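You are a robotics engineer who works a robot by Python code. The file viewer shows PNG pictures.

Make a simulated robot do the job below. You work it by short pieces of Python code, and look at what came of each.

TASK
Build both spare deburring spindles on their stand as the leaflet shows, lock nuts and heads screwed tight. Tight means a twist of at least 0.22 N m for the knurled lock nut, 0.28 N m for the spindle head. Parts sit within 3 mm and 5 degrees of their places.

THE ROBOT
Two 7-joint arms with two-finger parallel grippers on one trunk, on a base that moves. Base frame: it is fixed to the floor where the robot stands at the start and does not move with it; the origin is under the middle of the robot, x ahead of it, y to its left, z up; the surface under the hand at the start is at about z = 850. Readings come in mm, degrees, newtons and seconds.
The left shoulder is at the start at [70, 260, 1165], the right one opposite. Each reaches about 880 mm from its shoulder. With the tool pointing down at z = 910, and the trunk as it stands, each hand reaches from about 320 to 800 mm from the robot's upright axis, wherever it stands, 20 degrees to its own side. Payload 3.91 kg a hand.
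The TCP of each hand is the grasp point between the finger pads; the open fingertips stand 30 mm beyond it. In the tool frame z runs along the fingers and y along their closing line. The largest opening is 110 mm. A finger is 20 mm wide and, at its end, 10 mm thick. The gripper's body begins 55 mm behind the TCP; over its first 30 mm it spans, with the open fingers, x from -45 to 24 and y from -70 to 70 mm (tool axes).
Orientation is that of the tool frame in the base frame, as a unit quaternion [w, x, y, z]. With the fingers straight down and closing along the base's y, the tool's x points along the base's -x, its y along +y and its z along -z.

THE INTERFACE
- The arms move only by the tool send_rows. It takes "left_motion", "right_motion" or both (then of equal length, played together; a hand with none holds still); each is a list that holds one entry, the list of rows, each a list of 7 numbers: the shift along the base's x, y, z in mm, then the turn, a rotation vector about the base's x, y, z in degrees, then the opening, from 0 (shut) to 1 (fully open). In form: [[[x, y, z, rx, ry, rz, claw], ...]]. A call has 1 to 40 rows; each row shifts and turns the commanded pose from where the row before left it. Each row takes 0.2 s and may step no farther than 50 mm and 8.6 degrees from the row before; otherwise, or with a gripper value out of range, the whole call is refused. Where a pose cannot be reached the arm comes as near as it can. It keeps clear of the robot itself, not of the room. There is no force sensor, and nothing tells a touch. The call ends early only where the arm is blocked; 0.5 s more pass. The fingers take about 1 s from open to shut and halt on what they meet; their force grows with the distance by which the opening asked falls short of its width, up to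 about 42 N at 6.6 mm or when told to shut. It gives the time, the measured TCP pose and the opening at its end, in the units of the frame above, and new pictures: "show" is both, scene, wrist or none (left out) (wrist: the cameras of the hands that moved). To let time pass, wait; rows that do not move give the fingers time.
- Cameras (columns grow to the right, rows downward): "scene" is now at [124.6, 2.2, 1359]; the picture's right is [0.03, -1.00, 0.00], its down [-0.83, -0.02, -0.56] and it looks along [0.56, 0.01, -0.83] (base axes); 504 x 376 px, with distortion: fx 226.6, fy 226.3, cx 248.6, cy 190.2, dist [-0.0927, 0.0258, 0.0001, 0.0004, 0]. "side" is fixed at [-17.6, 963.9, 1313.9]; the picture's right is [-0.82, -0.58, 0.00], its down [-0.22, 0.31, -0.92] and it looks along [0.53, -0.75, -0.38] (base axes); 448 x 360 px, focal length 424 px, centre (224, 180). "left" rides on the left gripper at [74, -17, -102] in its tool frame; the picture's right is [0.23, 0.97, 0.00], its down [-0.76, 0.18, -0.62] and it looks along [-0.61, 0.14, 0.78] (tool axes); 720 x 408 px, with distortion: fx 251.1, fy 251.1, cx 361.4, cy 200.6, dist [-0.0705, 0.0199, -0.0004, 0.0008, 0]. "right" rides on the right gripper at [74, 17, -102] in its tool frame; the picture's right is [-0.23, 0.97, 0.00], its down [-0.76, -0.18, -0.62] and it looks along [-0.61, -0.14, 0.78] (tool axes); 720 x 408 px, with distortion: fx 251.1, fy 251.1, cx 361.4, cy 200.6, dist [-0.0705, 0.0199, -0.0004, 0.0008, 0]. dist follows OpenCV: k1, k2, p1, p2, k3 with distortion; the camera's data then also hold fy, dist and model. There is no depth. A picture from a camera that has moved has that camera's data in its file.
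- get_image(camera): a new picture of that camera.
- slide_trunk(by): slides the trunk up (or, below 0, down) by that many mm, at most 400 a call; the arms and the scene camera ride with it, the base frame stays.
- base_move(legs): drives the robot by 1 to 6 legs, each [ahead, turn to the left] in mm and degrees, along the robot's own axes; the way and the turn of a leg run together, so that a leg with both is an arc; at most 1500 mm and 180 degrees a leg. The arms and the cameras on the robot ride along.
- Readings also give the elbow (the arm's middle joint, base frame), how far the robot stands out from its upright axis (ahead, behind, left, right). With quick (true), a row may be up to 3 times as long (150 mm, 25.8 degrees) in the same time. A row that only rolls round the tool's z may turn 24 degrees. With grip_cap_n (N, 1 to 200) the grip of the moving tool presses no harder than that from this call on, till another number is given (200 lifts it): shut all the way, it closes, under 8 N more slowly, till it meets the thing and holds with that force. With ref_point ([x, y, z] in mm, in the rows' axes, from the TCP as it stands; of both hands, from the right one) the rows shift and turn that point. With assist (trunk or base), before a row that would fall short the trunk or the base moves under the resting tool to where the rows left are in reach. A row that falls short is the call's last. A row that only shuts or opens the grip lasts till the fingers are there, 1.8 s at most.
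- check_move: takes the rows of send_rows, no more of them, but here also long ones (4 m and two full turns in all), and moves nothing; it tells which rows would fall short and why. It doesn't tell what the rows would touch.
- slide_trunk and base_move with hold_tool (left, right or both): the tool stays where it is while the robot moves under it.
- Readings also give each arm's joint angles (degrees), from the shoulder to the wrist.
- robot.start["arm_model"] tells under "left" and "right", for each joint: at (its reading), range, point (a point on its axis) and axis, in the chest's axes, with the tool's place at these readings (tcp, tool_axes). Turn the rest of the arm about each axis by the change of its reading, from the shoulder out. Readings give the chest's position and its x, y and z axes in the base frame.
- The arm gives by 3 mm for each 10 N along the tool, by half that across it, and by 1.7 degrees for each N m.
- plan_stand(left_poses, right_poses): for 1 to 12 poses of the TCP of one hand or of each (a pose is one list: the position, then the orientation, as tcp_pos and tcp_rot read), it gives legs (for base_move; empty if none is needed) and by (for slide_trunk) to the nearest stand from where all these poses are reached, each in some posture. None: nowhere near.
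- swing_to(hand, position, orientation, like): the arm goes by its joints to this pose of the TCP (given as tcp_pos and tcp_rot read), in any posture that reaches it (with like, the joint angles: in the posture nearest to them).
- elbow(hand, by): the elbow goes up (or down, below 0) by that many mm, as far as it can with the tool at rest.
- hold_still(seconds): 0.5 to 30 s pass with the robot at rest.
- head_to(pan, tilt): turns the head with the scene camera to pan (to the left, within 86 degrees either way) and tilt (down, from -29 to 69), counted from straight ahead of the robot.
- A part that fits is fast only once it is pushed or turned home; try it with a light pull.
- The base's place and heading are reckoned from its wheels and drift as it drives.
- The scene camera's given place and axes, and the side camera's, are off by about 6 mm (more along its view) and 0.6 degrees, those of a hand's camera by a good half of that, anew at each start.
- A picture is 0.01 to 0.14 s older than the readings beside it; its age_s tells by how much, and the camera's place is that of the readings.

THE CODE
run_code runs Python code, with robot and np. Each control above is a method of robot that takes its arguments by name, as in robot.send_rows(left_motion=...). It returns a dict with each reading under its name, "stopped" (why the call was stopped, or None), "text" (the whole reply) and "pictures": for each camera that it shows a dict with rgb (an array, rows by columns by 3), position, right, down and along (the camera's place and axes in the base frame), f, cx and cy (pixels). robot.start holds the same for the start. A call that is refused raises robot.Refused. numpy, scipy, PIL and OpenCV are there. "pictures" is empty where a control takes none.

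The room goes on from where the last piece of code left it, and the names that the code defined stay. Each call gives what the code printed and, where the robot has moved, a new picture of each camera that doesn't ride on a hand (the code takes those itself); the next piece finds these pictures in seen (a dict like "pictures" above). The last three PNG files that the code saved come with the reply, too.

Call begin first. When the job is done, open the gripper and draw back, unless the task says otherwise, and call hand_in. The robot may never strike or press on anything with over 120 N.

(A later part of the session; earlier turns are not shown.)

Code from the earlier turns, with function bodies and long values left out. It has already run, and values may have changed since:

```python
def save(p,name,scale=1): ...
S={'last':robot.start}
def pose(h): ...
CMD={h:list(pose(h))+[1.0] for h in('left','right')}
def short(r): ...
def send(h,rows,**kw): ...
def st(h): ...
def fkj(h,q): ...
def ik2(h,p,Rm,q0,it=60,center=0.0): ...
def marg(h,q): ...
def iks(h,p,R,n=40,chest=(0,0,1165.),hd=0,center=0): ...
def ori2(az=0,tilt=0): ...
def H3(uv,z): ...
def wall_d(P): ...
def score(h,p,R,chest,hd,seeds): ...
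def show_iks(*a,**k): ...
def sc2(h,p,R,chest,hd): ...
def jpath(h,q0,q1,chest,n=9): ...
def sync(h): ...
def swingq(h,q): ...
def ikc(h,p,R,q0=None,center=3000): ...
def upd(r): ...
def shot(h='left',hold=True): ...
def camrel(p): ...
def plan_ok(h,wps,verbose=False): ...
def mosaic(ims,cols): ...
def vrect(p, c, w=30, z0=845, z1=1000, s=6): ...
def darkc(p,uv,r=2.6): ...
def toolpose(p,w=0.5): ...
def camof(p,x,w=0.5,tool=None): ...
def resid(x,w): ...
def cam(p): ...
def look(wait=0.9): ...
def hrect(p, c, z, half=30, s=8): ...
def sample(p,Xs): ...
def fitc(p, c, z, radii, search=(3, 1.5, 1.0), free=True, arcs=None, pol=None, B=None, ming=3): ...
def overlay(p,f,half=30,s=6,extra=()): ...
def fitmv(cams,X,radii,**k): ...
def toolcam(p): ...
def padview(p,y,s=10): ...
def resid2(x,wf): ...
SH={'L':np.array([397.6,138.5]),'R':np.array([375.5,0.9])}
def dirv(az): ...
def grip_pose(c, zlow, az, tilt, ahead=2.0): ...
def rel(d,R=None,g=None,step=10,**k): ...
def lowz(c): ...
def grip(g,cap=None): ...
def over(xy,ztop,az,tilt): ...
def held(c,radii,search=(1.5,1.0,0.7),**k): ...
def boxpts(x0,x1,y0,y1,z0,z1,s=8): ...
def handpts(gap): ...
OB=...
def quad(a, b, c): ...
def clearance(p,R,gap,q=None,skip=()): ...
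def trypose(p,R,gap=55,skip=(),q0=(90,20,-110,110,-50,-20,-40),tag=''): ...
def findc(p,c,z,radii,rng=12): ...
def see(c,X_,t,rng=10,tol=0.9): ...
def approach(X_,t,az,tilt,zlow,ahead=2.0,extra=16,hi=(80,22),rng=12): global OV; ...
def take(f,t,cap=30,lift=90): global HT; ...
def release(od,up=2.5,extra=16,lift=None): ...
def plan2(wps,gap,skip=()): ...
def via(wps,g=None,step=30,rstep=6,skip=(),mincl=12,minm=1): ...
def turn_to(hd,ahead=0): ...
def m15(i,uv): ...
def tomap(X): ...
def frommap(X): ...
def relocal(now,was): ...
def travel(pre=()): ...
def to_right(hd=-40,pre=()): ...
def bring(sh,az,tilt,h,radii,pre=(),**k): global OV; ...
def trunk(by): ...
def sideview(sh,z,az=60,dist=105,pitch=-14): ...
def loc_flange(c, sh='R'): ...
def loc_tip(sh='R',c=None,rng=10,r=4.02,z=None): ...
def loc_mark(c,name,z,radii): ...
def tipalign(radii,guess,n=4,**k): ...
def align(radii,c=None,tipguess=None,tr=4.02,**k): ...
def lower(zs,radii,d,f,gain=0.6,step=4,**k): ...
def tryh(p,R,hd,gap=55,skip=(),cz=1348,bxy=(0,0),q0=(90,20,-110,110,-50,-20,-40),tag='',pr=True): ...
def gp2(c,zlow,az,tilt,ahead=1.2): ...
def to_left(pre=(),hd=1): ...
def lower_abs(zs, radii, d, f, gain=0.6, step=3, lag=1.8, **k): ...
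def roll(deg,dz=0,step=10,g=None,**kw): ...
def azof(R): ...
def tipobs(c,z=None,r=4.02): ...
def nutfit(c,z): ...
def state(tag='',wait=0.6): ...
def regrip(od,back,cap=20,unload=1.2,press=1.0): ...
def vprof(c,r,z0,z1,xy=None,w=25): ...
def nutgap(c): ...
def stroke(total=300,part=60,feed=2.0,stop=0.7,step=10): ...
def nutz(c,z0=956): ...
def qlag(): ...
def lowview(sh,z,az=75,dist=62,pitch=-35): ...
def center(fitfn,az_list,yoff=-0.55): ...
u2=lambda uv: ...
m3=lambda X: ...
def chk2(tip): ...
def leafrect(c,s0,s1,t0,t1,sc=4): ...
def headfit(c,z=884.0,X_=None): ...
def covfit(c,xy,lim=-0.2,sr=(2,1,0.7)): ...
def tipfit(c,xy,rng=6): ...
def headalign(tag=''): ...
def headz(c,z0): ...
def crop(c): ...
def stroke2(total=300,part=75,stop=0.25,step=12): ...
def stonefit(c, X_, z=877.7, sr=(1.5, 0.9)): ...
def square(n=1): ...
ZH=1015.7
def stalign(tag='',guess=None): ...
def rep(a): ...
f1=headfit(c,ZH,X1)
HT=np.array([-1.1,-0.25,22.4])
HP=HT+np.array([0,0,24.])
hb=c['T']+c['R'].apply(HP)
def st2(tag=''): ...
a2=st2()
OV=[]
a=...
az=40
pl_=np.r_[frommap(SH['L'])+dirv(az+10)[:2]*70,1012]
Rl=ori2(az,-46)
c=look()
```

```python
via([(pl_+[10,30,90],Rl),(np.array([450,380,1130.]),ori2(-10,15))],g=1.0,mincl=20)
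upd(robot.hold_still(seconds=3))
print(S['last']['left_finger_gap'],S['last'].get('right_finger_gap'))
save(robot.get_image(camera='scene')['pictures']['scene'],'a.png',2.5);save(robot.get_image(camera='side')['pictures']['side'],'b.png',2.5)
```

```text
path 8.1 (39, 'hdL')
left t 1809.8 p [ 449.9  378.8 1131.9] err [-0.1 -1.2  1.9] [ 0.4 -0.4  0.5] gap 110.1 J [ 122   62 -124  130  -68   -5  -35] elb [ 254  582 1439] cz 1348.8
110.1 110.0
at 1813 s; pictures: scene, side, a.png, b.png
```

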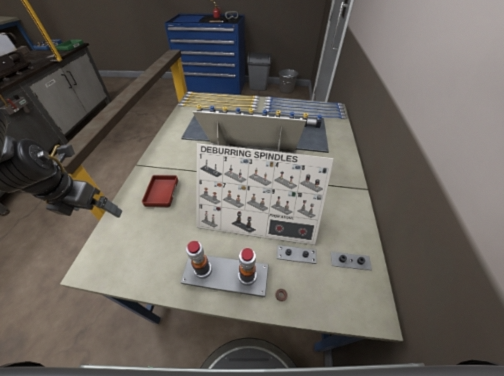

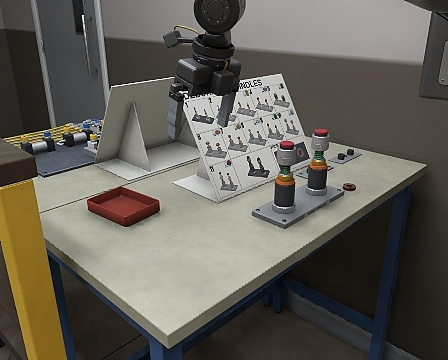

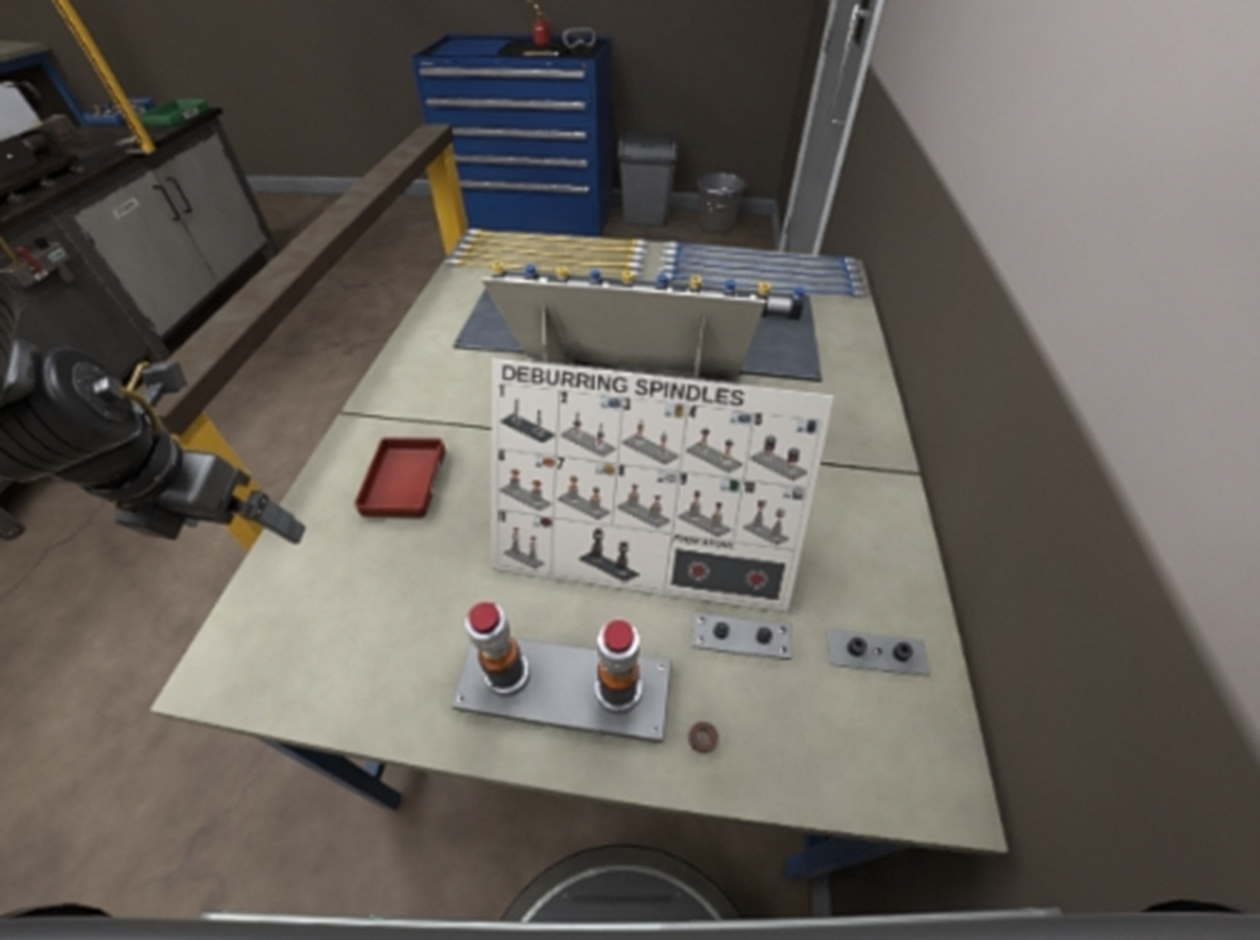

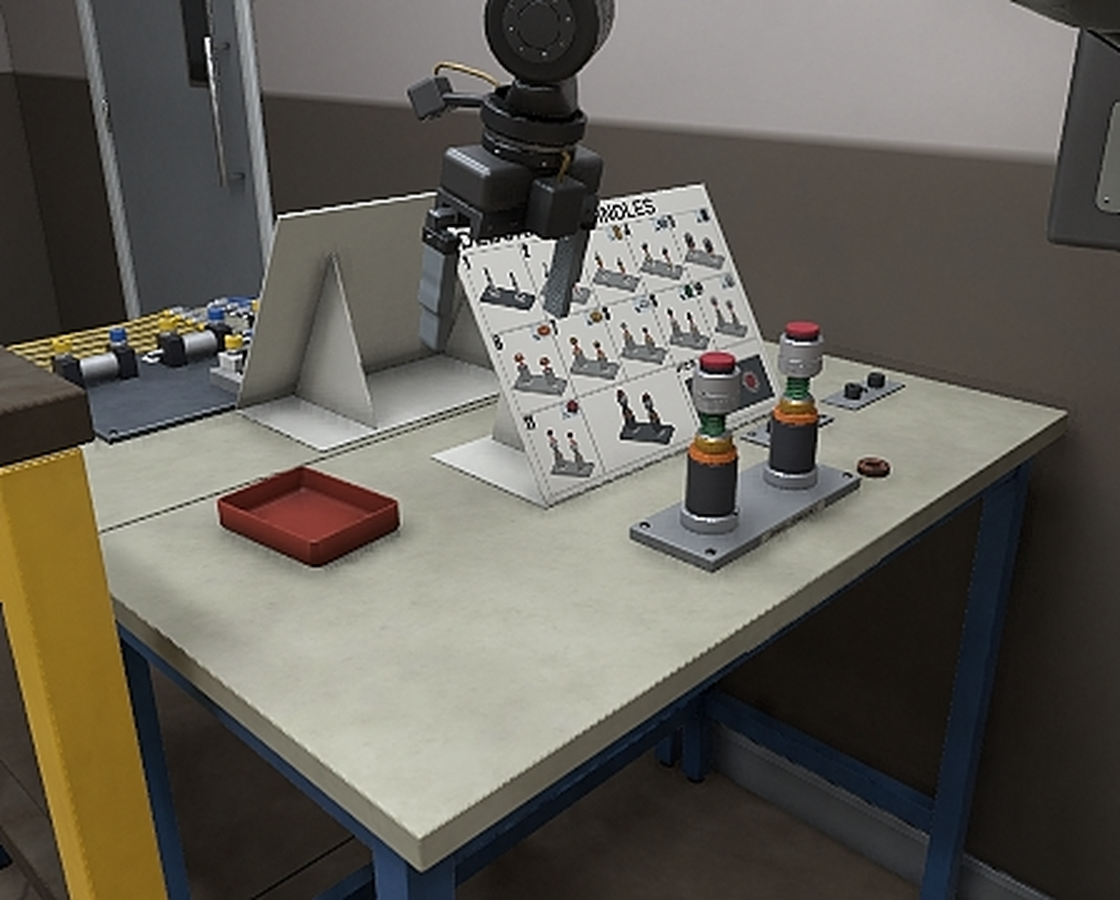

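Request:
hand_in()

```text
Handed in.
```

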